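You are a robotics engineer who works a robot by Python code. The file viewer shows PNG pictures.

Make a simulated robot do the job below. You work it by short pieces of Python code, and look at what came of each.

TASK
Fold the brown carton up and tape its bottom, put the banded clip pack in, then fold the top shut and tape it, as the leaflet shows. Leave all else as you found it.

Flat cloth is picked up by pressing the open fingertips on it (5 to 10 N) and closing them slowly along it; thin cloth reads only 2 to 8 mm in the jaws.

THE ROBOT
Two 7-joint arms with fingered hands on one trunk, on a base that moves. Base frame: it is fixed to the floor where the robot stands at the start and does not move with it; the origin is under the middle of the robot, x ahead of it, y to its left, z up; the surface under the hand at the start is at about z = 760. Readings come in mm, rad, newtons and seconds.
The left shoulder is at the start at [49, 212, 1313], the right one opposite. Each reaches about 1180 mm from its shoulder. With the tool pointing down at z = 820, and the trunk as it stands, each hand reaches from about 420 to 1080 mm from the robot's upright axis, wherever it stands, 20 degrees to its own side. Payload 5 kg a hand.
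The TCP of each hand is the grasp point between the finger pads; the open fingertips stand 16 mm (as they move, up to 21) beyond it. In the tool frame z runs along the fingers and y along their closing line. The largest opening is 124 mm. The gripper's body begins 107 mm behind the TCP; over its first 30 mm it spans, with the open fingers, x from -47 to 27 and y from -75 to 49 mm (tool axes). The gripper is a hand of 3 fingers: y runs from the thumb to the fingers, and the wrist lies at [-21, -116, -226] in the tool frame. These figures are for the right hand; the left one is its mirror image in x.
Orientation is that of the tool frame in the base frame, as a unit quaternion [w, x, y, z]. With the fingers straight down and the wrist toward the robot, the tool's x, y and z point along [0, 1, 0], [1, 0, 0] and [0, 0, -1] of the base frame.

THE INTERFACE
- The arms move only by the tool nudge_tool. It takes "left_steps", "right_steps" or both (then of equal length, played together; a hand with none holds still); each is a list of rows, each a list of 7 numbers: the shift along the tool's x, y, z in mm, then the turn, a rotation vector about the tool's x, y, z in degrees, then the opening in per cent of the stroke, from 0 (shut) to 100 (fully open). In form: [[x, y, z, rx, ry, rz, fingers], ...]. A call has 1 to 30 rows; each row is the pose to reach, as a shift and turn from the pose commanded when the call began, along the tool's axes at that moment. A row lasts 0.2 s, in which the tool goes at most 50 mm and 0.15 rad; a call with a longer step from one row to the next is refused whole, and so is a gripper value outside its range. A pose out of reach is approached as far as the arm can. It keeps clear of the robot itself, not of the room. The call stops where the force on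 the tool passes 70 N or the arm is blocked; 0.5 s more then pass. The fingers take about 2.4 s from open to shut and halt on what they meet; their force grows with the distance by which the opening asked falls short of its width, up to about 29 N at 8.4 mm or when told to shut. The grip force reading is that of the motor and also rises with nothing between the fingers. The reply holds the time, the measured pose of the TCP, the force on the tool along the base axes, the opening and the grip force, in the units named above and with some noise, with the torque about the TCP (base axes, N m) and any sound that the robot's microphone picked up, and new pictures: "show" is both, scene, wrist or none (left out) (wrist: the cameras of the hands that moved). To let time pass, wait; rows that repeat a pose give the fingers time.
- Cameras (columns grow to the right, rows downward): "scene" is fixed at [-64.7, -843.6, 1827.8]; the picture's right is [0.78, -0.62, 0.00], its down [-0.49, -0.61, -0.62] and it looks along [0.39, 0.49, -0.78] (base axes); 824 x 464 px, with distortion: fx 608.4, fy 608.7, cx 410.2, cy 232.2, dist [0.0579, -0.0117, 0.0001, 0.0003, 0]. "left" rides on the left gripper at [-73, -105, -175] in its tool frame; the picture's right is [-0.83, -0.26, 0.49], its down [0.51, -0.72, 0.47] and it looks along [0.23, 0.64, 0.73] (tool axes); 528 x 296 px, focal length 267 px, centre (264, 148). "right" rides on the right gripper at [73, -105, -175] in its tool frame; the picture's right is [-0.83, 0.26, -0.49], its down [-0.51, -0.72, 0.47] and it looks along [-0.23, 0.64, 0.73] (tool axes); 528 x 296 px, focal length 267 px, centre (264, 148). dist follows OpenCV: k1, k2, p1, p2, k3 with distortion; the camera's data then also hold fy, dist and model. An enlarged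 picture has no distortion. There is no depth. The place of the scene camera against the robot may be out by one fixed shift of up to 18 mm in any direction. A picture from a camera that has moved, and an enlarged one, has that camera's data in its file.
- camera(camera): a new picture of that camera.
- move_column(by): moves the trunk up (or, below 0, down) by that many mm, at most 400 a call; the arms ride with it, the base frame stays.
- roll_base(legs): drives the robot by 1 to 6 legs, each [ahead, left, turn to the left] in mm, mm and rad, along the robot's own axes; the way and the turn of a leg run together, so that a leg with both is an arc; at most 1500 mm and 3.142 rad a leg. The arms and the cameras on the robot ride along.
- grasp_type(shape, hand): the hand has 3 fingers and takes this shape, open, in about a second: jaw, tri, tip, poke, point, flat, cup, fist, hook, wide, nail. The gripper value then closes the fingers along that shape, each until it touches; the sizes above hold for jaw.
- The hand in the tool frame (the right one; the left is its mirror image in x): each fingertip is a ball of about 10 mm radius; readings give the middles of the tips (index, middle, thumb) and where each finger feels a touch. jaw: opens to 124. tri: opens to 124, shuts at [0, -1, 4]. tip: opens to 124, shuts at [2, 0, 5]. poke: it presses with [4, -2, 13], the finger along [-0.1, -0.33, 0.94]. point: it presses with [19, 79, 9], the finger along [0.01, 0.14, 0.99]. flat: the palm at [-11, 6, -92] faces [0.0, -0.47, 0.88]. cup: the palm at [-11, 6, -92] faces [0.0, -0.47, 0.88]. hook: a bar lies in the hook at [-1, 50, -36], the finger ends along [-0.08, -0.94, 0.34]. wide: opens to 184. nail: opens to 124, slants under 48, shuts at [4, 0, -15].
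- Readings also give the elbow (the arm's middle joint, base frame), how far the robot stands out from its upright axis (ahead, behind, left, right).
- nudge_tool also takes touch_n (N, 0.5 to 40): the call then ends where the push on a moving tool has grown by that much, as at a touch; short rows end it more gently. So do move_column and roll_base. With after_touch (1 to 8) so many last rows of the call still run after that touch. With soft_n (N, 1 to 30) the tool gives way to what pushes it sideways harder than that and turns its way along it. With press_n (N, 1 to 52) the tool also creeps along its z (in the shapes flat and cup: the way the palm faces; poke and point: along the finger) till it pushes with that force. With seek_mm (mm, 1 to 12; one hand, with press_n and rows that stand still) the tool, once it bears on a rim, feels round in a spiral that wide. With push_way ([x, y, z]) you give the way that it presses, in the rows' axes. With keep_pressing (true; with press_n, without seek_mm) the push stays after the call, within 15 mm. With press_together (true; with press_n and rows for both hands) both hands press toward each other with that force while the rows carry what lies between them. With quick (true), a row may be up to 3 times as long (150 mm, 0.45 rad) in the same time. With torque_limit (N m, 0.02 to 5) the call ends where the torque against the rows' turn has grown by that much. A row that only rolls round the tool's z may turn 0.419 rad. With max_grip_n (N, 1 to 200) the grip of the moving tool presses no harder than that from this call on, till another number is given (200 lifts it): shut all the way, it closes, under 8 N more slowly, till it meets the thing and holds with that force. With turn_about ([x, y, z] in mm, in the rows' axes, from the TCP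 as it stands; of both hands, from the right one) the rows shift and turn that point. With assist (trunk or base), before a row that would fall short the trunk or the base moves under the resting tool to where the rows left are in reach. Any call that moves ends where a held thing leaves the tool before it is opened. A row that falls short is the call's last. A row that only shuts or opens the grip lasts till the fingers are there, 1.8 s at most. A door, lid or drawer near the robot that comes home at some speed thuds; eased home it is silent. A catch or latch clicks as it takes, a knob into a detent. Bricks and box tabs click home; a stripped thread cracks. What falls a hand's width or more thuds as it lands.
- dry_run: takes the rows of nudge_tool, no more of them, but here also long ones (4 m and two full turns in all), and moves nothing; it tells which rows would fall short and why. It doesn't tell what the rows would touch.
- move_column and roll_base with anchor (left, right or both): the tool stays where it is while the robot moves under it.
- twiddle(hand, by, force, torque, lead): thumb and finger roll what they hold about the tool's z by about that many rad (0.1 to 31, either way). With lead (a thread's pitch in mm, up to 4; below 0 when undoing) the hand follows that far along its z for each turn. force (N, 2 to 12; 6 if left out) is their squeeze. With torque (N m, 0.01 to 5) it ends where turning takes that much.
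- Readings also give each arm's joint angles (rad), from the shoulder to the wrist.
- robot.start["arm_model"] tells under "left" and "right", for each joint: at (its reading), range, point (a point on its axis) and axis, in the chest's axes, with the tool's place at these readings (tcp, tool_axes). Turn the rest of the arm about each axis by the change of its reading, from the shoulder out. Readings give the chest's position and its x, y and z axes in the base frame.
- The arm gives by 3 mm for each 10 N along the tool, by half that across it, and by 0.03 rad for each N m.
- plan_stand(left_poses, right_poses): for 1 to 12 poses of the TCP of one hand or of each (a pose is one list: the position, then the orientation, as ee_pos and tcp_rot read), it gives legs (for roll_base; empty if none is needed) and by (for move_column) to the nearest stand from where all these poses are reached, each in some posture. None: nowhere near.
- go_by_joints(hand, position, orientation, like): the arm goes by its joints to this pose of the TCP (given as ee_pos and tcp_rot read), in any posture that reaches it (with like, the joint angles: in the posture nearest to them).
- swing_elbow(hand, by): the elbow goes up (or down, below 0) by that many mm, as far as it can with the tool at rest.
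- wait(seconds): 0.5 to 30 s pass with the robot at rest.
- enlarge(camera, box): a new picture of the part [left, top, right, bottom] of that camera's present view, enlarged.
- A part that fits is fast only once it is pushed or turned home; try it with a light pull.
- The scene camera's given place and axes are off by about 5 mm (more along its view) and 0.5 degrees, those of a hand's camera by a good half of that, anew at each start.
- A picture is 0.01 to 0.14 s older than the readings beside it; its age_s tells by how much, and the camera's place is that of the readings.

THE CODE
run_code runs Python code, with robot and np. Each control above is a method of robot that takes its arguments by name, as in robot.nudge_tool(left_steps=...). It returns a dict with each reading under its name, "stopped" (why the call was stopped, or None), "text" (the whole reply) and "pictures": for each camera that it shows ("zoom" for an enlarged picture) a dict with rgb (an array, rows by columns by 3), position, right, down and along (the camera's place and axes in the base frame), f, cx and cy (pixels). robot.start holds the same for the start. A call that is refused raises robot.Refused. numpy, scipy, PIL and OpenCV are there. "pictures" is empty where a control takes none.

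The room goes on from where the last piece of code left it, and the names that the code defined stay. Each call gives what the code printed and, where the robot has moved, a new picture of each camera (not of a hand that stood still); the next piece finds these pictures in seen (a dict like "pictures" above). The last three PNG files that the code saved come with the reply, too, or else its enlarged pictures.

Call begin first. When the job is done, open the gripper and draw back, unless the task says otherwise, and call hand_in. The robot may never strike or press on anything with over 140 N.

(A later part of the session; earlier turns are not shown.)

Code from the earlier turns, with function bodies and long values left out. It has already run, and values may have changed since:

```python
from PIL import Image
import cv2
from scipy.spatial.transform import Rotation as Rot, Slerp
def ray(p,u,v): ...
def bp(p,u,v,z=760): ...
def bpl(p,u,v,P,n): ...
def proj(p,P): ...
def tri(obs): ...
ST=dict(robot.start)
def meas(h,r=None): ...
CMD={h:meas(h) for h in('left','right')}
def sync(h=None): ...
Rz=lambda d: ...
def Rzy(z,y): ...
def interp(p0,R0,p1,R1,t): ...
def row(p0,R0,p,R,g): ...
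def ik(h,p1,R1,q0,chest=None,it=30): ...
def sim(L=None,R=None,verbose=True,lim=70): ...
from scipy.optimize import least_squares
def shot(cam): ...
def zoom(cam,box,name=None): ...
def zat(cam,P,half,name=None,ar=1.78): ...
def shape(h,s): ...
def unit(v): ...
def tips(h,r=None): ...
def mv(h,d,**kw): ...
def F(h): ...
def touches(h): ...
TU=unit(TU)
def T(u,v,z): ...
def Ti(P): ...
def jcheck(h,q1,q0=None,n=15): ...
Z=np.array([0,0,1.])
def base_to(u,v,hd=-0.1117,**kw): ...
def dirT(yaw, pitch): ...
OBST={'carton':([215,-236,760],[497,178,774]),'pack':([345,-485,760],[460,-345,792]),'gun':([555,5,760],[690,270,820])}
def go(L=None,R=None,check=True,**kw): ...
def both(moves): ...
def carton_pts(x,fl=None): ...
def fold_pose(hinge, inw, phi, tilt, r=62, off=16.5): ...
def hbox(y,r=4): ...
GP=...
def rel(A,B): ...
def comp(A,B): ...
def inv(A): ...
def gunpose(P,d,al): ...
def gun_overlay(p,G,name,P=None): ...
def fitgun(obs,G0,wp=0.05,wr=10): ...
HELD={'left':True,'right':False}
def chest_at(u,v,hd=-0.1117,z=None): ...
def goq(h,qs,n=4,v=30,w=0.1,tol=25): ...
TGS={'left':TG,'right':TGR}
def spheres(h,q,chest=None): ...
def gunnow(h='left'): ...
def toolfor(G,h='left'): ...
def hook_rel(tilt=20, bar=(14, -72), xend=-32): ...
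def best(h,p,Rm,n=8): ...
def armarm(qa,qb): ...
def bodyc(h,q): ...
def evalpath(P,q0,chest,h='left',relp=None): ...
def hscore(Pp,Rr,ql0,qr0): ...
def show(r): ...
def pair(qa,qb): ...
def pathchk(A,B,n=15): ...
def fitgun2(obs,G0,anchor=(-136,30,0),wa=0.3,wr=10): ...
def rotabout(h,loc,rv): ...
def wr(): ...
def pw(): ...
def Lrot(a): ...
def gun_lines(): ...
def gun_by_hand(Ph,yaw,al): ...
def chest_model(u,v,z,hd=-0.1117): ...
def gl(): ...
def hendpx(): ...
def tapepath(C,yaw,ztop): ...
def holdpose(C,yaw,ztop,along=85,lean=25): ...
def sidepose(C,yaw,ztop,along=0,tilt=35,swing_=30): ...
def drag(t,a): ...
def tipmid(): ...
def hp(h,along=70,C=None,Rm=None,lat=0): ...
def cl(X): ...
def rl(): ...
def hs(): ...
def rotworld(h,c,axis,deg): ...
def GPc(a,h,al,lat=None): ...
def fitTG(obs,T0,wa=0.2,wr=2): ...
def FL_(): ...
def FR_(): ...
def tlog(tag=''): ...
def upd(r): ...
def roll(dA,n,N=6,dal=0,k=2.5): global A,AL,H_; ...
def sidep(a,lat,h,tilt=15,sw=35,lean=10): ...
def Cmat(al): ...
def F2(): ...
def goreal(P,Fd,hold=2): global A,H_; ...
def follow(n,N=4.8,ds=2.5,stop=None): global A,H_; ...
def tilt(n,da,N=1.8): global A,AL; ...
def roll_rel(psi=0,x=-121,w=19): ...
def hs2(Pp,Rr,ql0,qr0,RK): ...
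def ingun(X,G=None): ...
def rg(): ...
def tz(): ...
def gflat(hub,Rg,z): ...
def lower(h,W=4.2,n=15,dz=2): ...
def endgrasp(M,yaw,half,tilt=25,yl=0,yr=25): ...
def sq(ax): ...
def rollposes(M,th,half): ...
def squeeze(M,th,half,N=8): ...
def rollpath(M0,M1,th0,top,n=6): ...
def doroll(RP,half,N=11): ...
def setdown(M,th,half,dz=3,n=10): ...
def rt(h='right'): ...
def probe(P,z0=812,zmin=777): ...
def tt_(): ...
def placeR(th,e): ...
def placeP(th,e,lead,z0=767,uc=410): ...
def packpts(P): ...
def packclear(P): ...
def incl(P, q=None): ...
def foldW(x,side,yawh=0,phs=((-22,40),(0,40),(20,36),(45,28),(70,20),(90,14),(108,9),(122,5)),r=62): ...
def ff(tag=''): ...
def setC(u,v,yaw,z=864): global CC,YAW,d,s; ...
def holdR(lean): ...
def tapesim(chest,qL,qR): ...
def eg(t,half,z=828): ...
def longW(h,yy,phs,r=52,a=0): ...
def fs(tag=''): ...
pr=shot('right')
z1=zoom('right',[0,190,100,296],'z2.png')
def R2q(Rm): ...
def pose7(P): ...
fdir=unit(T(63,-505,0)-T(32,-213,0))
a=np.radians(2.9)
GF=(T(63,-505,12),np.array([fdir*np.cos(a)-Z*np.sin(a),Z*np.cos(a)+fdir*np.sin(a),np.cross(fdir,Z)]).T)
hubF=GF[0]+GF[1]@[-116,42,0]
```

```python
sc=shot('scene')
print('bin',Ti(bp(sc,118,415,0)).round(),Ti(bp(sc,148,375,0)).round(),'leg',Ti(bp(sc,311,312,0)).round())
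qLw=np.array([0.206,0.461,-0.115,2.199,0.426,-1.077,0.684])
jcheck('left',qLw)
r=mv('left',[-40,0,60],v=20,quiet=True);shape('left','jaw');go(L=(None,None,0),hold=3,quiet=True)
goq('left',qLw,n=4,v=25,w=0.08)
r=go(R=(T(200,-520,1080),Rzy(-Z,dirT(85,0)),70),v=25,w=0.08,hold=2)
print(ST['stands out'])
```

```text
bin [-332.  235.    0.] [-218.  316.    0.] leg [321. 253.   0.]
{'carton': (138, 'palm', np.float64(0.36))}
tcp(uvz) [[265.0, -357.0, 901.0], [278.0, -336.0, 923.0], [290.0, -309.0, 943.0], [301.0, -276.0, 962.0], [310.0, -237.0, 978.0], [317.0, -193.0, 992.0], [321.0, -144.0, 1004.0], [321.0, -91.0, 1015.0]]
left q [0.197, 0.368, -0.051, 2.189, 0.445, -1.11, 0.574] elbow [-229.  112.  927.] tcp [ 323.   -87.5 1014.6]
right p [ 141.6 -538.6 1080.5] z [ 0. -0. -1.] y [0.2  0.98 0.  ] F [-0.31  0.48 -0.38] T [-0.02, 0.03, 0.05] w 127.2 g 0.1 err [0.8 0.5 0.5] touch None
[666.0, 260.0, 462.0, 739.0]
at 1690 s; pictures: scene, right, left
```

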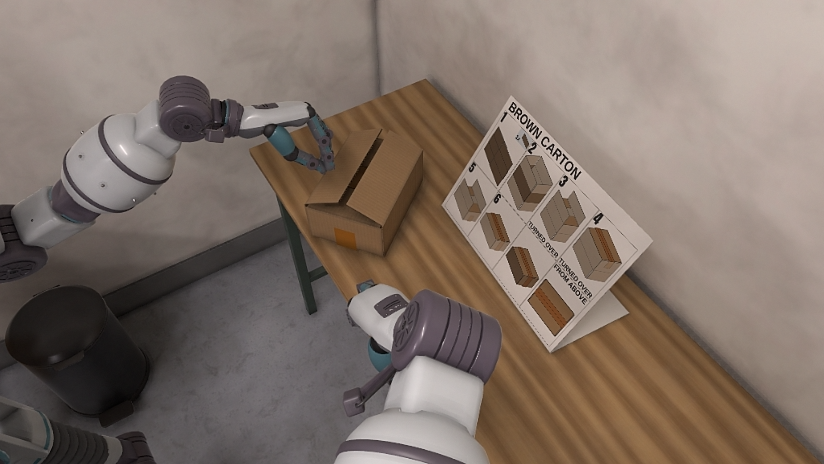

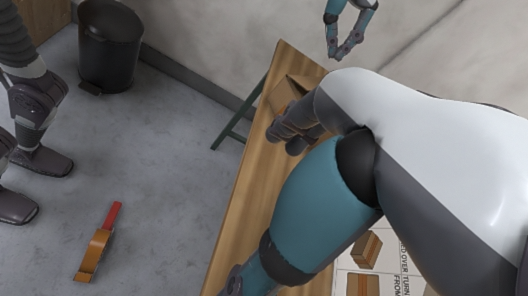

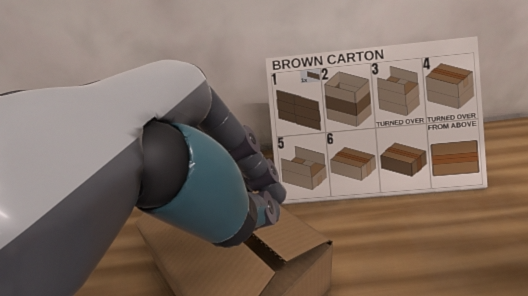

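```python
pr_a=shot('right');print('toe',Ti(bp(pr_a,38,208,20)).round(),Ti(bp(pr_a,73,168,20)).round())
zf_a=zoom('right',[50,190,150,290],'z2.png')
Pl=(T(130,-640,1080),Rzy(-Z,dirT(150,0)),70)
sim(R=Pl);r=go(R=Pl,v=25,w=0.1,hold=2,quiet=True)
pr=shot('right');im=np.asarray(pr['rgb']).astype('uint8').copy()
poly=[T(u,v,0) for u,v in((-560,-560),(-850,-560),(-850,20),(-560,20))]
cv2.polylines(im,[proj(pr,poly).round().astype(np.int32)],True,(0,255,0),1);Image.fromarray(im).save('o2.png')
```

```text
toe [-197. -336.   20.] [-187. -149.   20.]
right rows 12 err 0.0 q [ 1.09  1.22 -0.97  1.95  2.   -1.86 -1.84] elbow [-232. -900. 1279.] {}
at 1693 s; pictures: scene, right, z2.png, o2.png
```

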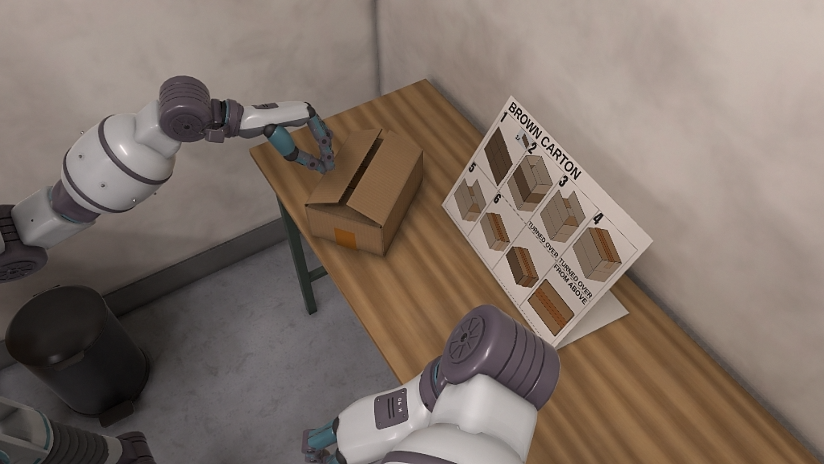

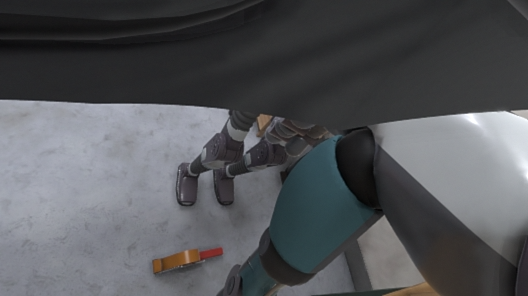

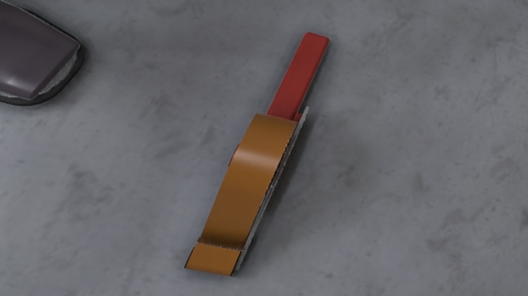

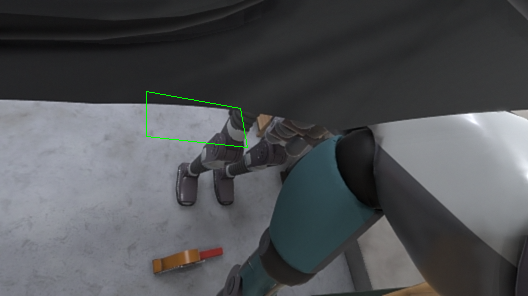

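```python
pr_b=pr
r=go(R=(T(220,-540,1050),Rzy(-Z,dirT(70,0)),70),v=25,w=0.1,quiet=True)
r=base_to(-480,-290)
r=upd(robot.move_column(by=-200,touch_n=15));sync();print(r['stopped'],ST['stands out'],ST['chest position'],ST['chest axes'][0],ST['trunk travel left (down, up)'])
print(Ti(meas('left')[0]).round(),Ti(meas('right')[0]).round(),Ti(ST['left_elbow']).round(),Ti(ST['right_elbow']).round())
```

```text
base [-477. -289.    0.] [-506.1, -233.6, -0.119] None [-517.8, -231.3, 1377.4]
None [666.0, 283.0, 485.0, 760.0] [-439.9, -240.7, 1175.3] [0.8413, -0.0977, -0.5316] [-358.0, 205.0]
[ 146. -107.  813.] [  46. -558.  850.] [-395.  116.  727.] [-312. -957. 1039.]
at 1712 s; pictures: scene, right, left
```

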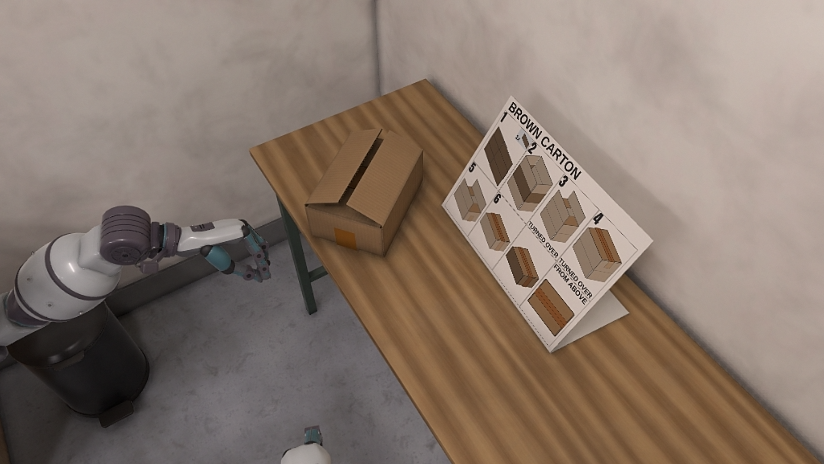

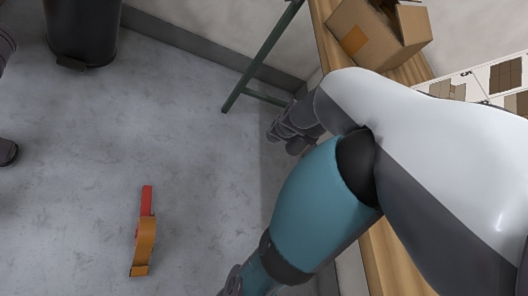

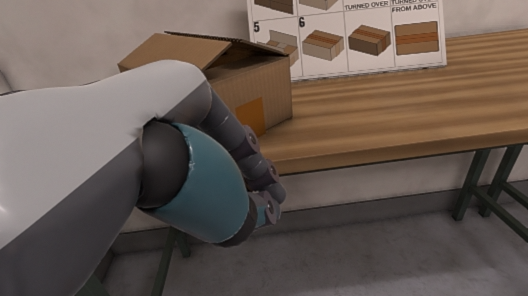

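```python
for by in (-130,-120):
    r=upd(robot.move_column(by=by,touch_n=15));sync();print(r['stopped'],ST['stands out'],ST['chest position'],ST['chest axes'][0],ST['trunk travel left (down, up)'])
    print(Ti(meas('left')[0]).round(),Ti(meas('right')[0]).round(),Ti(ST['left_elbow']).round(),Ti(ST['right_elbow']).round(),ST['right_joint angles'])
    if r['stopped']: break
pr_c=shot('right');zf_c=zat('right',hubF,55,'z2.png')
```

```text
None [666.0, 302.0, 492.0, 761.0] [-414.5, -242.8, 1054.0] [0.7788, -0.0904, -0.6208] [-228.0, 335.0]
[ 146. -105.  684.] [  45. -558.  722.] [-403.  121.  607.] [-314. -956.  908.] [0.834, 1.288, -0.272, 2.3, 1.599, -1.103, -0.508]
None [666.0, 305.0, 503.0, 772.0] [-376.1, -248.4, 920.5] [0.7027, -0.0816, -0.7068] [-108.0, 455.0]
[ 147. -106.  564.] [  44. -557.  602.] [-391.  133.  480.] [-305. -973.  820.] [0.717, 1.398, -0.072, 2.389, 1.644, -1.014, -0.49]
at 1729 s; pictures: scene, right, left, z2.png
```

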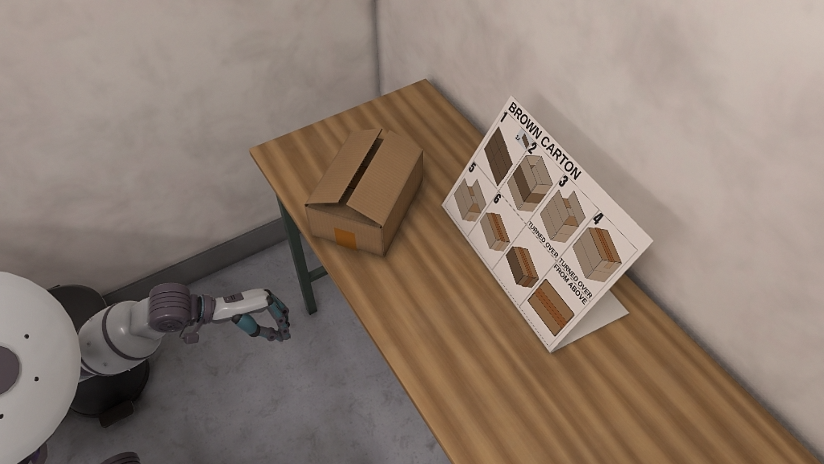

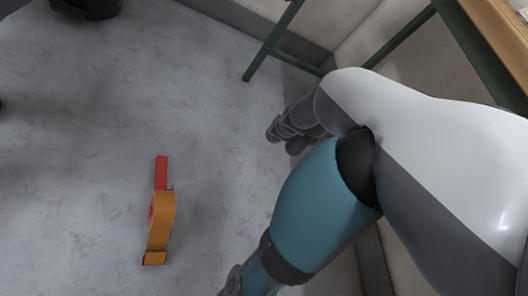

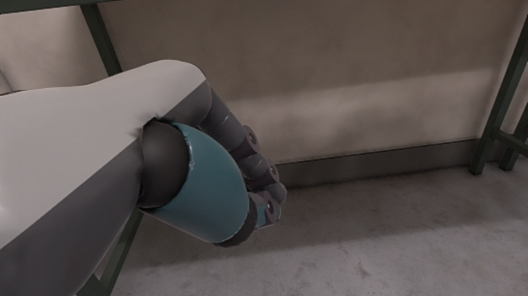

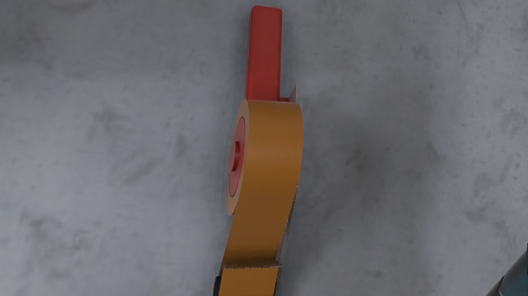

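```python
obs=[(zf_c,'hub',236,157),(zf_c,(-299,-5,2),267,6),(zf_c,'teeth',223,266),(zf_c,'teethb',279,264),(zf_a,(-299,-5,2),317,35),(zf_a,'teeth',198,241),(zf_a,'teethb',241,248),(z1,(-299,-5,2),109,29),(z1,'teeth',68,244),(z1,'teethb',120,235)]
def fitfloor(obs,G0):
    def G(y): return (G0[0]+[y[0],y[1],0],Rz(y[2])@G0[1])
    def f(y):
        g=G(y);r=[]
        for p,k,u,v in obs: o,dd=ray(p,u,v);r+=list(np.cross(dd,g[0]+g[1]@np.array(GP[k] if isinstance(k,str) else k,float)-o))
        return r
    s_=least_squares(f,np.zeros(3));print(s_.x.round(1),np.linalg.norm(s_.fun.reshape(-1,3),axis=1).round(1));return G(s_.x)
GF=fitfloor(obs,GF);gun_overlay(zf_c,GF,'o2.png')
def rollgrasp(psi,tilt,wc=3):
    p_,t=np.radians([psi,tilt]);y=np.array([-np.cos(p_),np.sin(p_),0]);n=np.array([np.sin(p_),np.cos(p_),0])
    Rm=Rzy(-np.array([0,0,1.])*np.cos(t)-n*np.sin(t),y);return (np.array([-116,42,wc])-Rm@[-0.5,0,5.5],Rm)
RG=rollgrasp(14,32);PGf=comp(GF,RG);wv=GF[1][:,2]
W=[(PGf[0]+wv*70+Z*250,PGf[1],72),(PGf[0]+wv*70+Z*30,PGf[1],72),(PGf[0]+wv*45+Z*4,PGf[1],72),(PGf[0],PGf[1],72)]
Q=sim(R=W,lim=150)
print('lowest',sorted([(round(c[2]-r_),n) for n,c,r_ in spheres('right',Q['right'][-1])])[:5])
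rows=[row(*CMD['right'],*w_) for w_ in W];print(robot.dry_run(right_steps=rows)['text'])
```

```text
[-2.8 -1.7 -0.9] [7.8 5.1 0.8 0.8 2.6 3.4 6.  1.6 3.9 2.2]
right rows 27 err 7.5 q [ 0.6   0.52 -0.7   1.29 -0.25  0.57 -0.54] elbow [-464. -669.  481.] {}
lowest [(29, 'tip'), (36, 'cam'), (64, 'tip'), (84, 'tip'), (87, 'palm')]
every row is in reach
right fingertips at the last pose, as now bent (base frame): [[-1.0, -325.0, 74.0], [12.0, -331.0, 94.0], [0.0, -470.0, 39.0]]
at 1729 s; pictures: scene, o2.png
```

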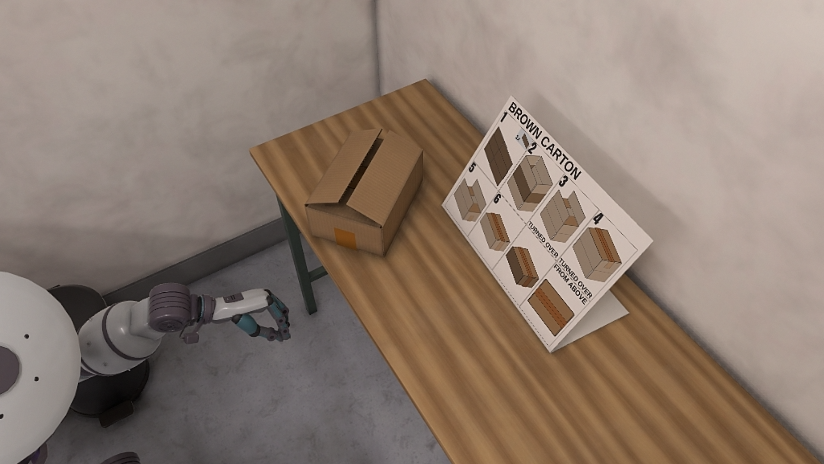

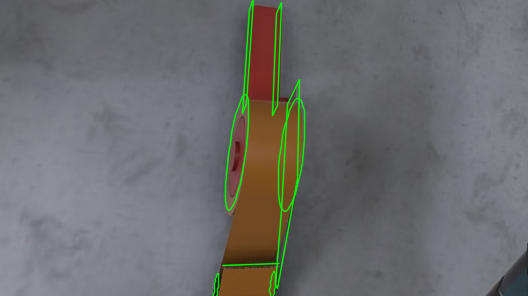

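```python
OBST['bin']=([-470,220,0],[-200,480,330])
Wm=[(PGf[0]+wv*60+Z*280,interp(*CMD['right'],*PGf,.6)[1],72),(PGf[0]+wv*85+Z*120,PGf[1],72),(PGf[0]+wv*85+Z*45,PGf[1],72)]
Q=sim(R=Wm,lim=150)
r=go(R=Wm,v=20,w=0.07,hold=3);print(ST['right_joint angles'],Ti(ST['right_elbow']).round(),ST['chest position'])
pr=shot('right');gun_overlay(pr,GF,'o2.png')
```

```text
right rows 23 err 0.0 q [ 0.58  0.74 -0.98  1.52  0.37  0.54 -1.05] elbow [-477. -752.  536.] {}
right p [ -84.5 -395.6  105.5] z [ 0.85  0.14 -0.5 ] y [0.02 0.96 0.29] F [ 0.33  0.33 -0.21] T [0.03, 0.01, -0.03] w 130.2 g 0.1 err [ 2.5  0.  -1.7] touch None
[0.586, 0.733, -0.983, 1.51, 0.358, 0.543, -1.045] [-387. -796.  534.] [-376.1, -248.4, 921.0]
at 1735 s; pictures: scene, right, o2.png
```

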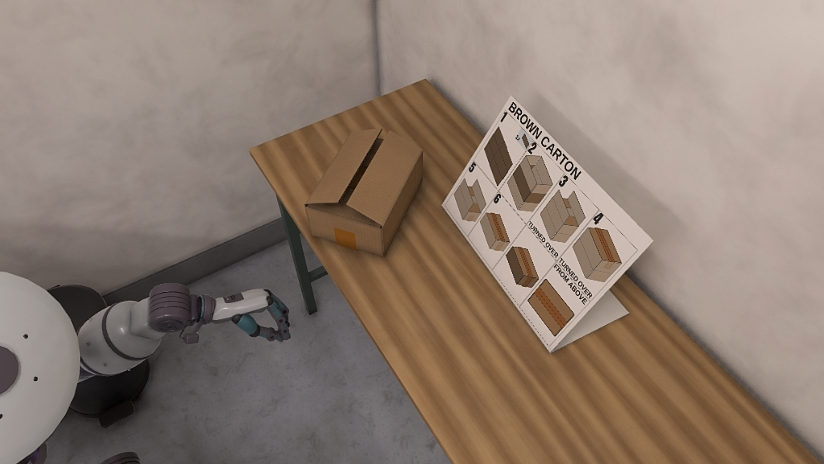

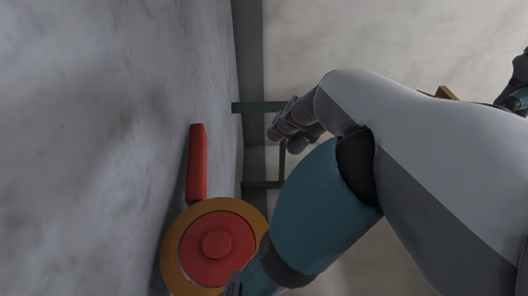

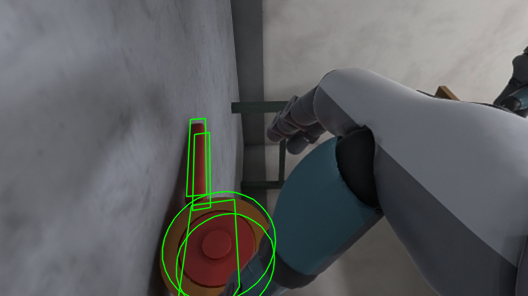

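```python
zf_d=zoom('right',[130,110,320,296],'z2.png')
print(ingun(bpl(pr,216,248,GF[0]+wv*25,wv),GF),ingun(bpl(pr,197,124,GF[0]+wv*15,wv),GF))
obs2=[(pr,'face',216,248)]*3+[(pr,(-299,-16,15),197,124)]+obs[:4]
GF=fitfloor(obs2,GF);gun_overlay(zf_d,GF,'o2.png');print(ingun(bpl(pr,216,248,GF[0]+wv*25,wv),GF))
```

```text
[-106.9   40.3   25. ] [-289.6  -15.7   15. ]
[ 1.7 -5.4 -0. ] [3.7 3.7 3.7 1.7 3.3 1.6 4.9 5.6]
[-113.    39.7   25.1]
at 1735 s; pictures: z2.png, o2.png
```

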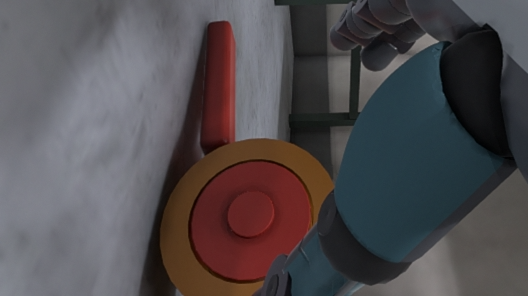

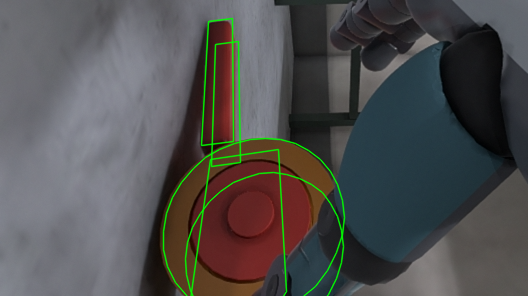

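```python
PGf=comp(GF,RG)
r=go(R=(PGf[0]+wv*55+Z*2,PGf[1],76),v=8,hold=3,quiet=True);rt();print(ingun(tips('right'),GF))
pr=shot('right');gun_overlay(pr,GF,'o1.png')
r=go(R=(PGf[0],PGf[1],76),v=4,hold=3,quiet=True,touch_n=4);rt();print(ingun(tips('right'),GF))
pr=shot('right');gun_overlay(pr,GF,'o2.png')
```

```text
w 138.9 g 0.0 F [ 0.4  0.2 -0.1] T [-0.02, 0.0, 0.01] tips [[-21.0, -329.0, 77.0], [-6.0, -334.0, 98.0], [-3.0, -484.0, 41.0]] touch []
[[-193.    55.2   66.8]
 [-187.7   76.3   52.8]
 [ -35.7   27.    63. ]]
w 138.9 g 0.0 F [-0.1  0.  -0.2] T [-0.01, -0.02, 0.0] tips [[33.0, -323.0, 76.0], [48.0, -328.0, 97.0], [52.0, -478.0, 39.0]] touch []
[[-194.2   54.3   12.4]
 [-188.9   75.4   -1.7]
 [ -36.3   25.2    7.4]]
at 1741 s; pictures: scene, right, o1.png, o2.png
```

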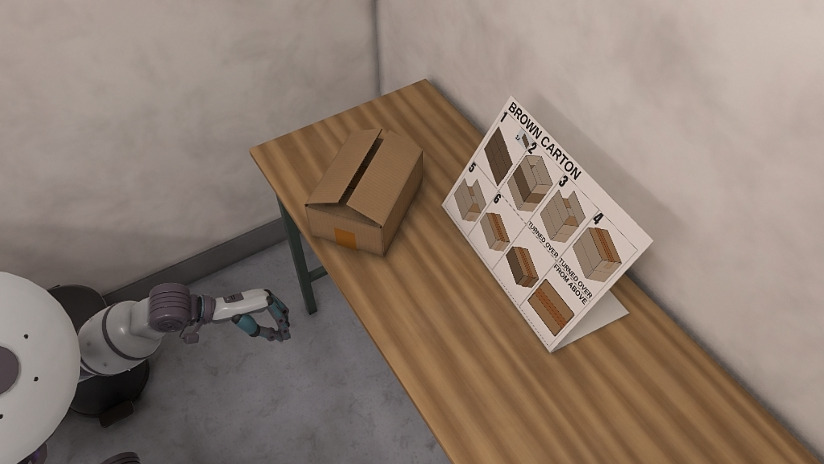

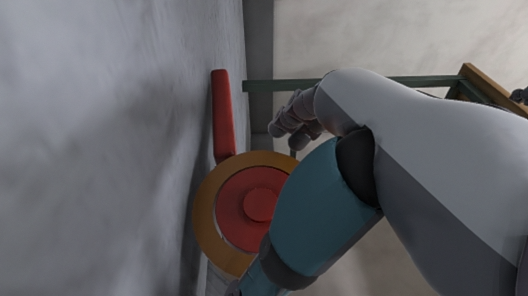

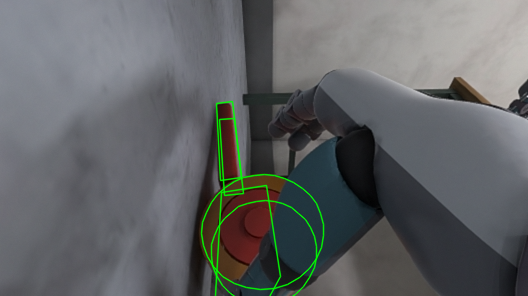

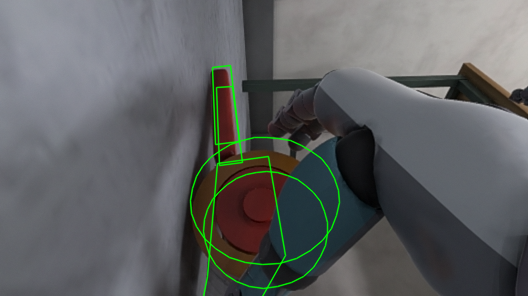

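```python
pr3=shot('right');zf_e=zoom('right',[170,60,350,290],'z2.png')
X,res=tri([(zf_d,250,214),(pr3,261,204)]);print(ingun(X,GF),res)
X,res=tri([(zf_d,219,22),(pr3,218,70)]);print(ingun(X,GF),res)
# roll outline fit on the open face
def fitcirc(items,G0,R=54):
    def f(y):
        r=[]
        for p,u,v in items:
            X=ingun(bpl(p,u,v,G0[0]+G0[1][:,2]*y[2],G0[1][:,2]),G0) if False else (bpl(p,u,v,G0[0]+G0[1][:,2]*y[2],G0[1][:,2])-G0[0])@G0[1]
            r.append(np.hypot(X[0]-y[0],X[1]-y[1])-R)
        return r
    s_=least_squares(f,[-116,42,25]);print(s_.x.round(1),s_.fun.round(1));return s_.x
fitcirc([(zf_d,255,139),(zf_d,160,232),(zf_d,180,177),(zf_d,318,160),(zf_d,178,292),(pr3,260,150),(pr3,193,212),(pr3,212,168),(pr3,205,255),(pr3,238,277),(pr3,292,157)],GF)
```

```text
[-126.8   35.6   -8.9] [4.4, 4.4]
[-308.8  -22.2    4.9] [0.6, 0.6]
[-116.8   37.    10.9] [ 6.9  1.7  6.3  6.7 -0.4 -4.  -3.7 -4.1  2.2  5.2 -3.3]
at 1741 s; pictures: z2.png
```

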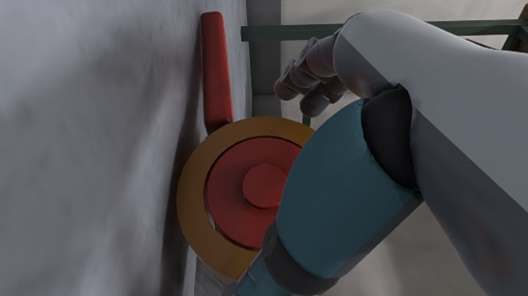

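```python
def fitfloor2(circ,pts,G0,tiltfree=False):
    def G(y):
        Rm=Rz(y[2])@G0[1]
        if tiltfree: Rm=Rm@Rot.from_rotvec([np.radians(y[3]),0,0]).as_matrix()
        return (G0[0]+[y[0],y[1],0],Rm)
    def f(y):
        g=G(y);r=[]
        for p,u,v,R_ in circ:
            X=(bpl(p,u,v,g[0]+g[1][:,2]*25,g[1][:,2])-g[0])@g[1];r.append(np.hypot(X[0]+116,X[1]-42)-R_)
        for p,k,u,v in pts: o,dd=ray(p,u,v);r+=list(np.cross(dd,g[0]+g[1]@np.array(k,float)-o))
        return r
    s_=least_squares(f,np.zeros(4 if tiltfree else 3));print(s_.x.round(1),s_.fun.round(1));return G(s_.x)
circ=[(zf_e,u,v,54) for u,v in((265,117),(177,197),(196,146),(186,238),(225,275),(305,125))]
G2=fitfloor2(circ,[(zf_e,(-299,-16,15),211,13)],GF)
print(ingun(G2[0]+G2[1]@[-116,42,0],GF),ingun(tips('right'),G2));gun_overlay(zf_e,G2,'o2.png')
```

```text
[22.1 -5.2  4.3] [-0.7  0.5  2.4 -0.3 -1.5 -2.2  1.8 -1.2 -0.2]
[-111.    42.3  -13.8] [[-200.9   54.    19.9]
 [-194.5   75.1    6.3]
 [ -43.1   24.8   26.6]]
at 1741 s; pictures: o2.png
```

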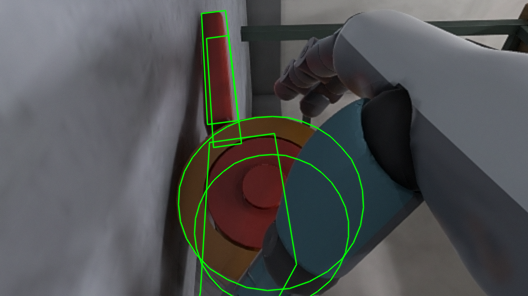

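```python
GF=G2;wv=GF[1][:,2];PGf=comp(GF,RG);yv=PGf[1][:,1]
r=go(R=(PGf[0]+wv*26+yv*6,PGf[1],70),v=3,hold=4,quiet=True);print(ingun(tips('right'),GF).tolist(),Ti(F('right')).round(1),ST.get('right_touch'))
for o in (20,15,10,5,0):
    r=go(R=(PGf[0]+wv*o+yv*6,PGf[1],70),v=3,hold=3,quiet=True);print(ingun(tips('right'),GF).tolist(),Ti(F('right')).round(1),ST.get('right_touch'))
    if ST.get('right_touch') or np.linalg.norm(F('right'))>1.2: break
zf_e=zoom('right',[170,60,350,290],'z2.png');gun_overlay(zf_e,GF,'o2.png')
```

```text
[[-193.9, 55.0, 33.6], [-189.1, 73.6, 20.5], [-47.7, 26.5, 31.9]] [ 0.1 -0.1 -0. ] None
[[-192.9, 53.7, 25.5], [-188.1, 72.4, 12.4], [-46.7, 25.3, 23.7]] [ 0.1 -0.4  0.1] None
[[-192.3, 54.0, 21.6], [-187.5, 72.8, 8.6], [-47.8, 26.0, 21.5]] [-0.3 -0.2 -0. ] None
[[-193.0, 55.3, 17.6], [-188.2, 74.0, 4.5], [-47.4, 27.0, 16.5]] [-0.2  0.2 -0.3] [None, None, [-7.0, -84.0, 8.5]]
at 1747 s; pictures: scene, right, z2.png, o2.png
```

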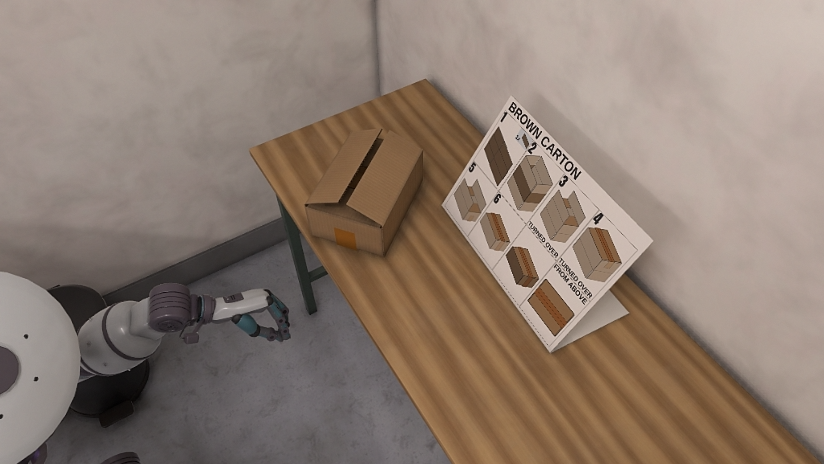

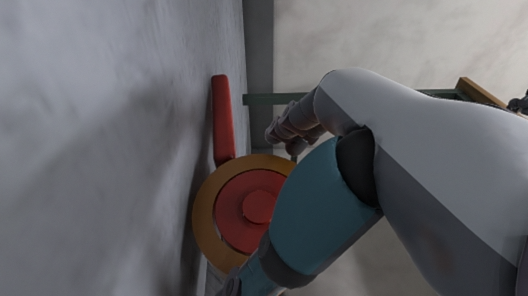

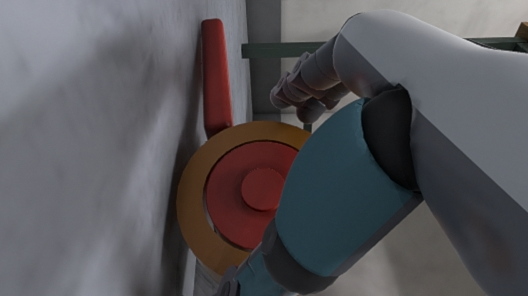

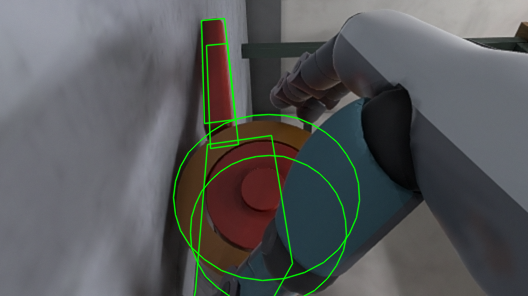

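```python
circ=[(zf_e,u,v,54) for u,v in((262,122),(177,200),(197,149),(186,240),(222,275),(303,129))]
G2=fitfloor2(circ,[(zf_e,(-299,-16,15),211,20)],GF)
print(ingun(touches('right')[2],G2),ingun(tips('right'),G2))
GF=G2;wv=GF[1][:,2]
r=mv('right',wv*25,v=5,quiet=True)
for psi,tl in((27,35),(30,38),(33,40)):
    RG=rollgrasp(psi,tl);P=comp(GF,RG);q,er=ik('right',*P,ST['right_joint angles'])
    print(psi,tl,q.round(2),sorted([(round(c[2]-r_),n) for n,c,r_ in spheres('right',q)])[:4],(RG[0]+np.array(ST['right_fingertips'])@RG[1].T).round().tolist(),'thumb joint z',(P[0]+P[1]@[0,-100,-45])[2].round())
```

```text
[16.9  2.4  3.4] [-1.   0.2  1.8 -0.3 -1.  -1.1  1.3 -0.8 -0.2]
[-37.3  27.2  20.9] [[-193.1   55.3   23.5]
 [-187.6   74.1   10.8]
 [ -47.8   27.    30.9]]
27 35 [ 0.98  0.63 -1.28  1.07  0.24  0.89 -0.56] [(14, 'tip'), (20, 'cam'), (76, 'palm'), (78, 'wrist')] [[-184.0, 71.0, 9.0], [-175.0, 87.0, -5.0], [-48.0, 10.0, 7.0]] thumb joint z 35.0
30 38 [ 1.01  0.62 -1.32  1.04  0.23  0.93 -0.47] [(11, 'tip'), (22, 'cam'), (76, 'palm'), (77, 'wrist')] [[-182.0, 74.0, 10.0], [-173.0, 90.0, -6.0], [-50.0, 7.0, 7.0]] thumb joint z 31.0
33 40 [ 1.03  0.61 -1.34  1.    0.23  0.99 -0.4 ] [(7, 'tip'), (22, 'cam'), (73, 'wrist'), (74, 'wrist')] [[-180.0, 78.0, 10.0], [-171.0, 92.0, -6.0], [-51.0, 4.0, 7.0]] thumb joint z 27.0
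at 1748 s; pictures: scene, right
```

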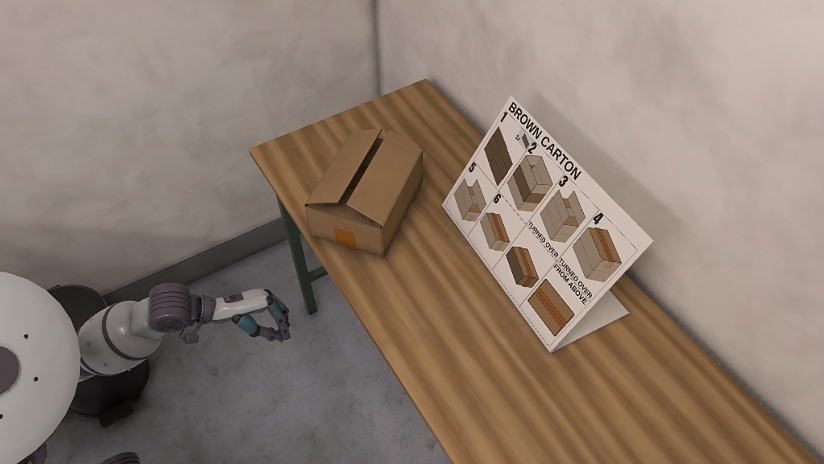

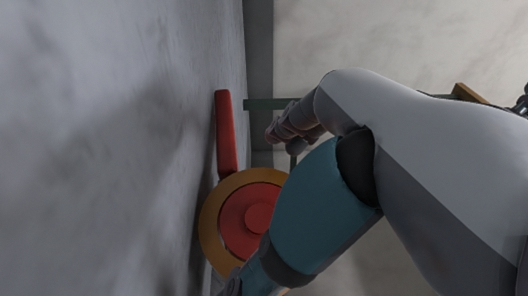

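```python
RG=rollgrasp(30,36);PGf=comp(GF,RG);yv=PGf[1][:,1]
r=go(R=(PGf[0]+wv*45+yv*6+Z*3,PGf[1],70),v=4,w=0.04,hold=3,quiet=True);print(ingun(tips('right'),GF).tolist(),Ti(F('right')).round(1),ST.get('right_touch'))
for o in (35,28,22,16,10,5,0):
    r=go(R=(PGf[0]+wv*o+yv*6+Z*1,PGf[1],70),v=3,hold=3,quiet=True);print(ingun(tips('right'),GF).tolist(),Ti(F('right')).round(1),ST.get('right_touch'))
    if ST.get('right_touch') or np.linalg.norm(F('right'))>1.2: break
zf_e=zoom('right',[150,40,370,296],'z2.png');gun_overlay(zf_e,GF,'o2.png')
```

```text
[[-186.2, 78.7, 52.6], [-177.1, 94.6, 38.1], [-52.8, 12.8, 50.2]] [-0.1  0.  -0.2] None
[[-186.7, 76.7, 41.6], [-177.5, 92.5, 27.1], [-53.5, 10.4, 39.3]] [-0.4 -0.1  0.1] None
[[-185.7, 76.8, 35.2], [-176.5, 92.6, 20.7], [-52.4, 10.6, 32.9]] [ 0.4 -0.1  0.2] None
[[-187.3, 75.8, 30.0], [-178.1, 91.6, 15.5], [-53.9, 9.8, 27.8]] [-0.3  0.2  0.2] None
[[-187.6, 76.7, 22.2], [-178.4, 92.5, 7.7], [-54.2, 10.7, 20.1]] [ 0.1  0.1 -0.2] None
[[-187.1, 75.4, 17.5], [-177.9, 91.2, 3.0], [-53.8, 9.3, 15.0]] [0.2 0.2 0.2] None
[[-185.9, 75.5, 13.2], [-176.8, 91.3, -1.3], [-52.6, 9.3, 10.7]] [-0.2  0.1 -0. ] None
[[-186.2, 77.1, 8.6], [-176.9, 92.9, -5.9], [-53.1, 10.5, 6.4]] [-0.3  0.3 -0.3] [None, None, [-9.9, -74.2, -23.0]]
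at 1759 s; pictures: scene, right, z2.png, o2.png
```

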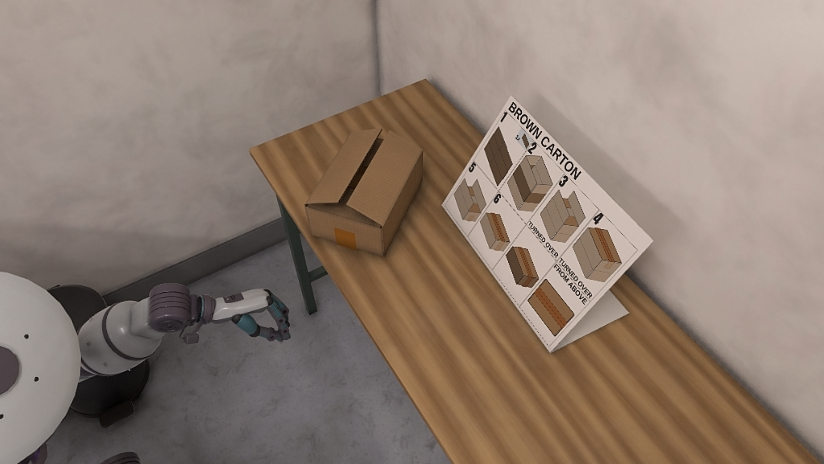

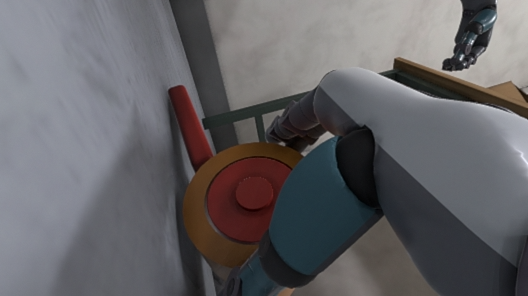

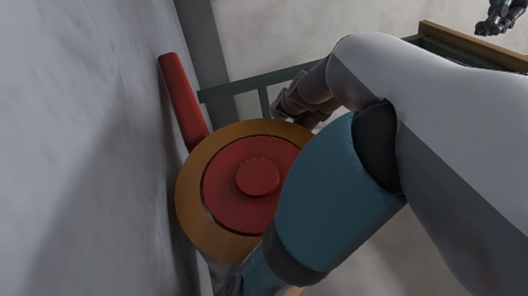

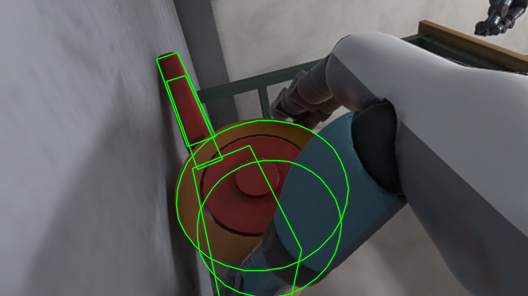

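```python
print(ingun(touches('right')[2],GF))
r=go(R=(PGf[0]+wv*1+yv*2+Z*1,PGf[1],62),v=2,hold=3,quiet=True)
r=go(R=(None,None,0),hold=7,quiet=True);rt();print(ingun(tips('right'),GF).tolist(),[None if t is None else ingun(t,GF).tolist() for t in touches('right')])
zf_e=zoom('right',[150,40,370,296],'z2.png');gun_overlay(zf_e,GF,'o2.png')
```

```text
[-43.2  29.5  20. ]
w 102.2 g 26.2 F [0.2 0.2 0.1] T [0.12, -0.02, 0.01] tips [[57.0, -348.0, 87.0], [73.0, -354.0, 104.0], [84.0, -448.0, 28.0]] touch [[58.0, -354.0, 83.0], [74.0, -357.0, 98.0], [77.0, -445.0, 35.0]]
[[-171.9, 66.7, 7.6], [-163.3, 83.7, -6.8], [-65.9, 12.9, 3.0]] [[-166.1, 62.3, 8.2], [-159.8, 77.6, -7.0], [-70.5, 19.6, 9.4]]
at 1762 s; pictures: scene, right, z2.png, o2.png
```

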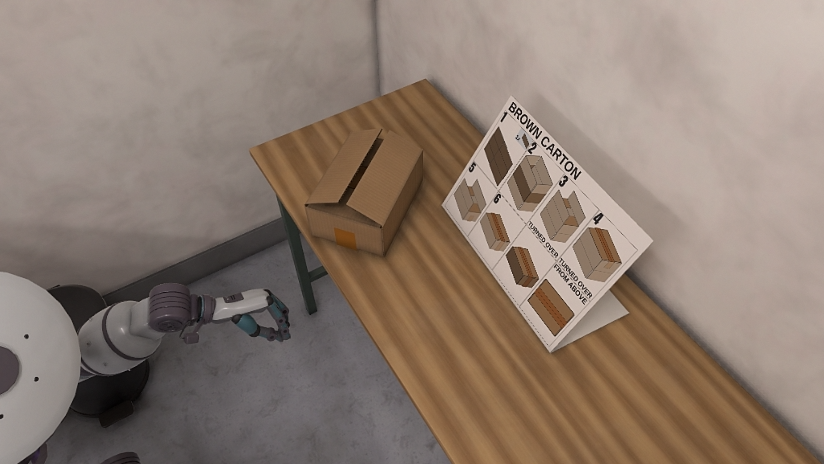

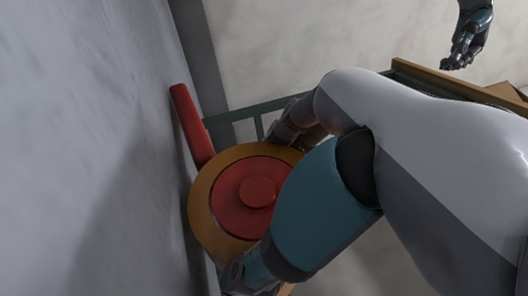

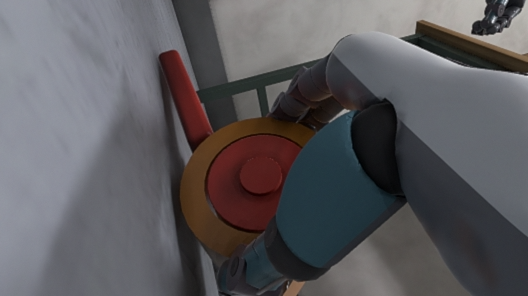

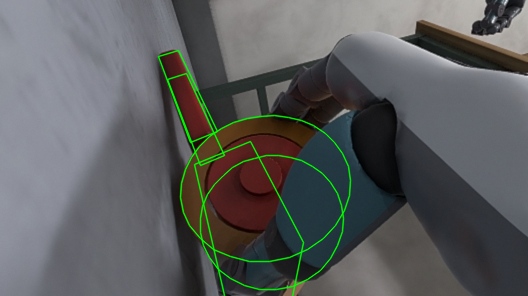

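```python
TGS['right']=rel(meas('right'),GF);HELD['right']=True
r=mv('right',[0,0,20],v=3,hold=3,quiet=True);rt();print(ST['right_touch'])
upd(robot.wait(seconds=5));rt();print(ST['right_touch'])
zf_f=zoom('right',[150,40,370,296],'z2.png');gun_overlay(zf_f,gunnow('right'),'o2.png')
```

```text
w 101.5 g 29.9 F [ 0.2  0.1 -4.3] T [-0.06, 0.07, -0.01] tips [[56.0, -348.0, 104.0], [72.0, -356.0, 122.0], [83.0, -449.0, 47.0]] touch [[58.0, -354.0, 101.0], [73.0, -359.0, 115.0], [78.0, -446.0, 53.0]]
[[8.9, 52.0, 5.5], [-12.6, 52.7, 7.2], [1.1, -52.8, -1.6]]
w 101.4 g 29.2 F [ 0.   0.1 -4.1] T [-0.06, 0.04, 0.01] tips [[57.0, -350.0, 105.0], [72.0, -356.0, 122.0], [83.0, -449.0, 47.0]] touch [[59.0, -355.0, 102.0], [73.0, -359.0, 116.0], [78.0, -446.0, 53.0]]
[[8.1, 52.0, 5.4], [-12.6, 53.3, 6.3], [0.9, -53.3, -1.2]]
at 1769 s; pictures: scene, right, z2.png, o2.png
```

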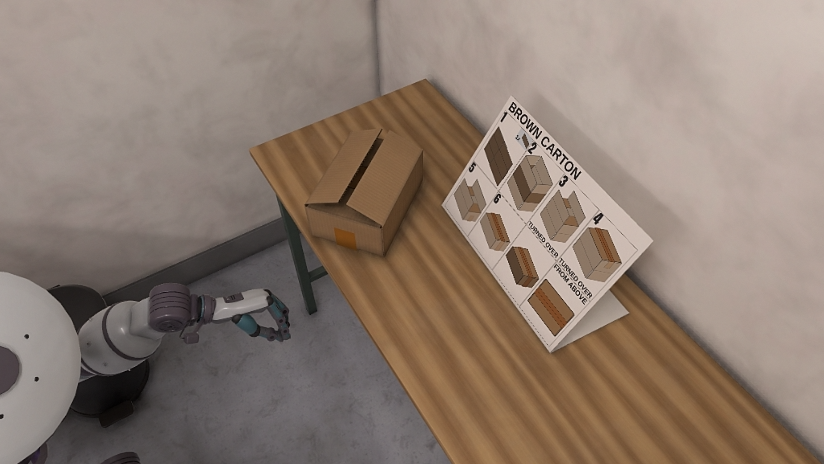

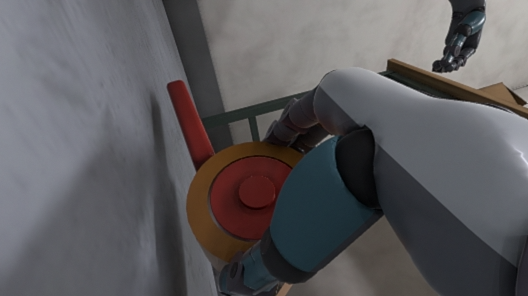

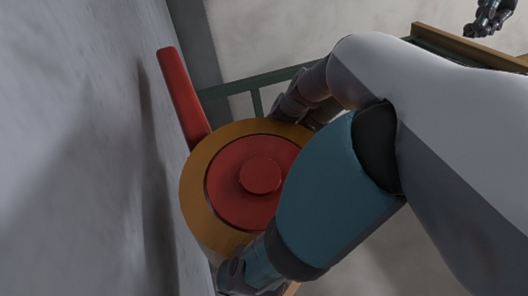

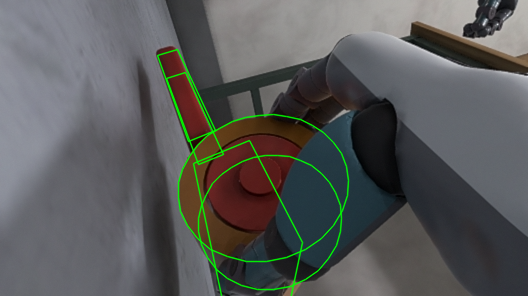

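```python
def flatR(yaw): f=dirT(yaw,0);return np.array([f,np.cross(Z,f),Z]).T
G=gunnow('right');hub0=G[0]+G[1]@[-116,42,0]
def gat(hubp,Rg): return (hubp-Rg@np.array([-116,42,0.]),Rg)
Rf=flatR(-120)
W=[toolfor(gat(hub0+Z*25,interp(hub0,G[1],hub0,Rf,0.4)[1]),'right'),toolfor(gat(hub0+Z*20-TU*20,Rf),'right')]
W2=[toolfor(gat(T(30,-450,420),Rf),'right')]
Q=sim(R=W+W2,lim=150)
r=go(R=W,v=10,w=0.05,hold=3,quiet=True);rt();print(ST['right_touch'],ST['right_joint angles'])
zf_f=zoom('right',[150,40,370,296],'z2.png');gun_overlay(zf_f,gunnow('right'),'o2.png')
```

```text
right rows 32 err 0.0 q [ 2.35  1.23 -2.42  2.21  0.97 -0.06  0.88] elbow [-254. -921.  878.] {}
w 100.4 g 29.3 F [-0.1  0.2 -4.2] T [-0.08, -0.04, 0.02] tips [[107.0, -364.0, 105.0], [118.0, -381.0, 92.0], [9.0, -429.0, 100.0]] touch [[101.0, -367.0, 105.0], [111.0, -381.0, 92.0], [15.0, -428.0, 104.0]]
[[8.1, 51.8, 5.4], [-13.1, 53.4, 5.7], [0.5, -53.2, -0.8]] [1.553, 0.778, -1.955, 1.449, 0.766, 0.206, 0.918]
at 1778 s; pictures: scene, right, z2.png, o2.png
```

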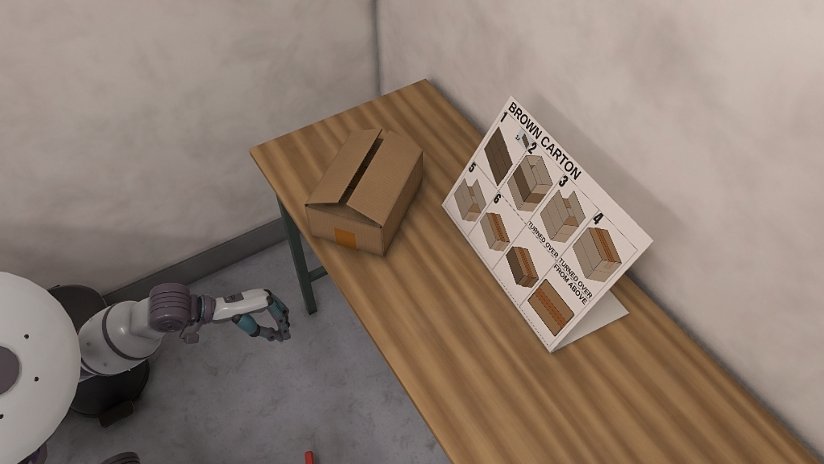

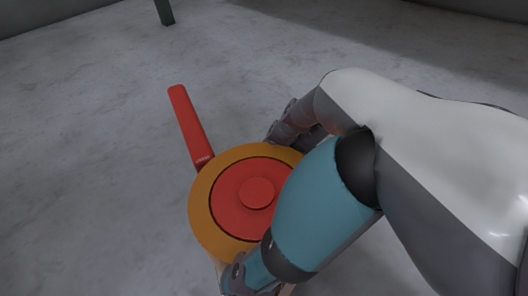

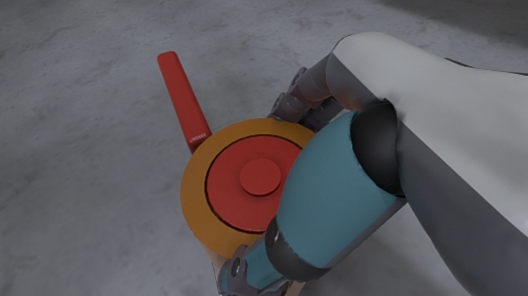

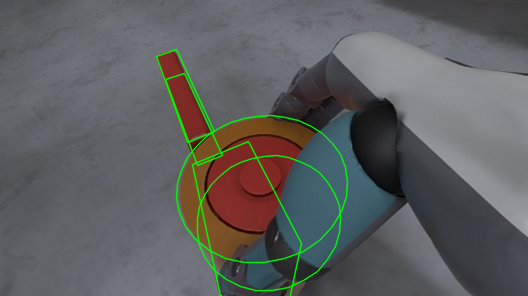

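```python
r=go(R=toolfor(gat(T(30,-430,200),Rf),'right'),v=12,hold=1,quiet=True)
for by in (220,235):
    r=upd(robot.move_column(by=by,touch_n=15));sync();print(r['stopped'],ST['stands out'],ST['chest position'],ST['trunk travel left (down, up)'])
    print(Ti(meas('left')[0]).round(),Ti(meas('right')[0]).round(),Ti(ST['left_elbow']).round(),Ti(ST['right_elbow']).round(),ST['right_joint angles'],ST['right_touch'],F('right'))
    if r['stopped']: break
```

```text
None [666.0, 289.0, 499.0, 662.0] [-433.1, -241.0, 1145.6] [-328.0, 235.0]
[ 147. -106.  783.] [  34. -432.  425.] [-399.  126.  700.] [-137. -859.  936.] [1.55, 0.909, -2.037, 1.641, 0.623, 0.148, 1.124] [[7.8, 53.1, 4.5], [-14.0, 53.1, 6.8], [-0.2, -51.9, 0.4]] [ 0.1  0.7 -4.7]
None [666.0, 260.0, 491.0, 619.0] [-522.5, -231.0, 1379.9] [-563.0, 0.0]
[ 145. -106. 1017.] [  34. -431.  660.] [-405.  120.  944.] [-162. -810. 1189.] [1.211, 0.771, -2.159, 1.442, 0.536, 0.264, 1.358] [[7.7, 53.0, 4.8], [-13.0, 53.0, 5.9], [0.2, -52.1, -0.5]] [-0.6  0.5 -4.6]
at 1810 s; pictures: scene, right, left
```

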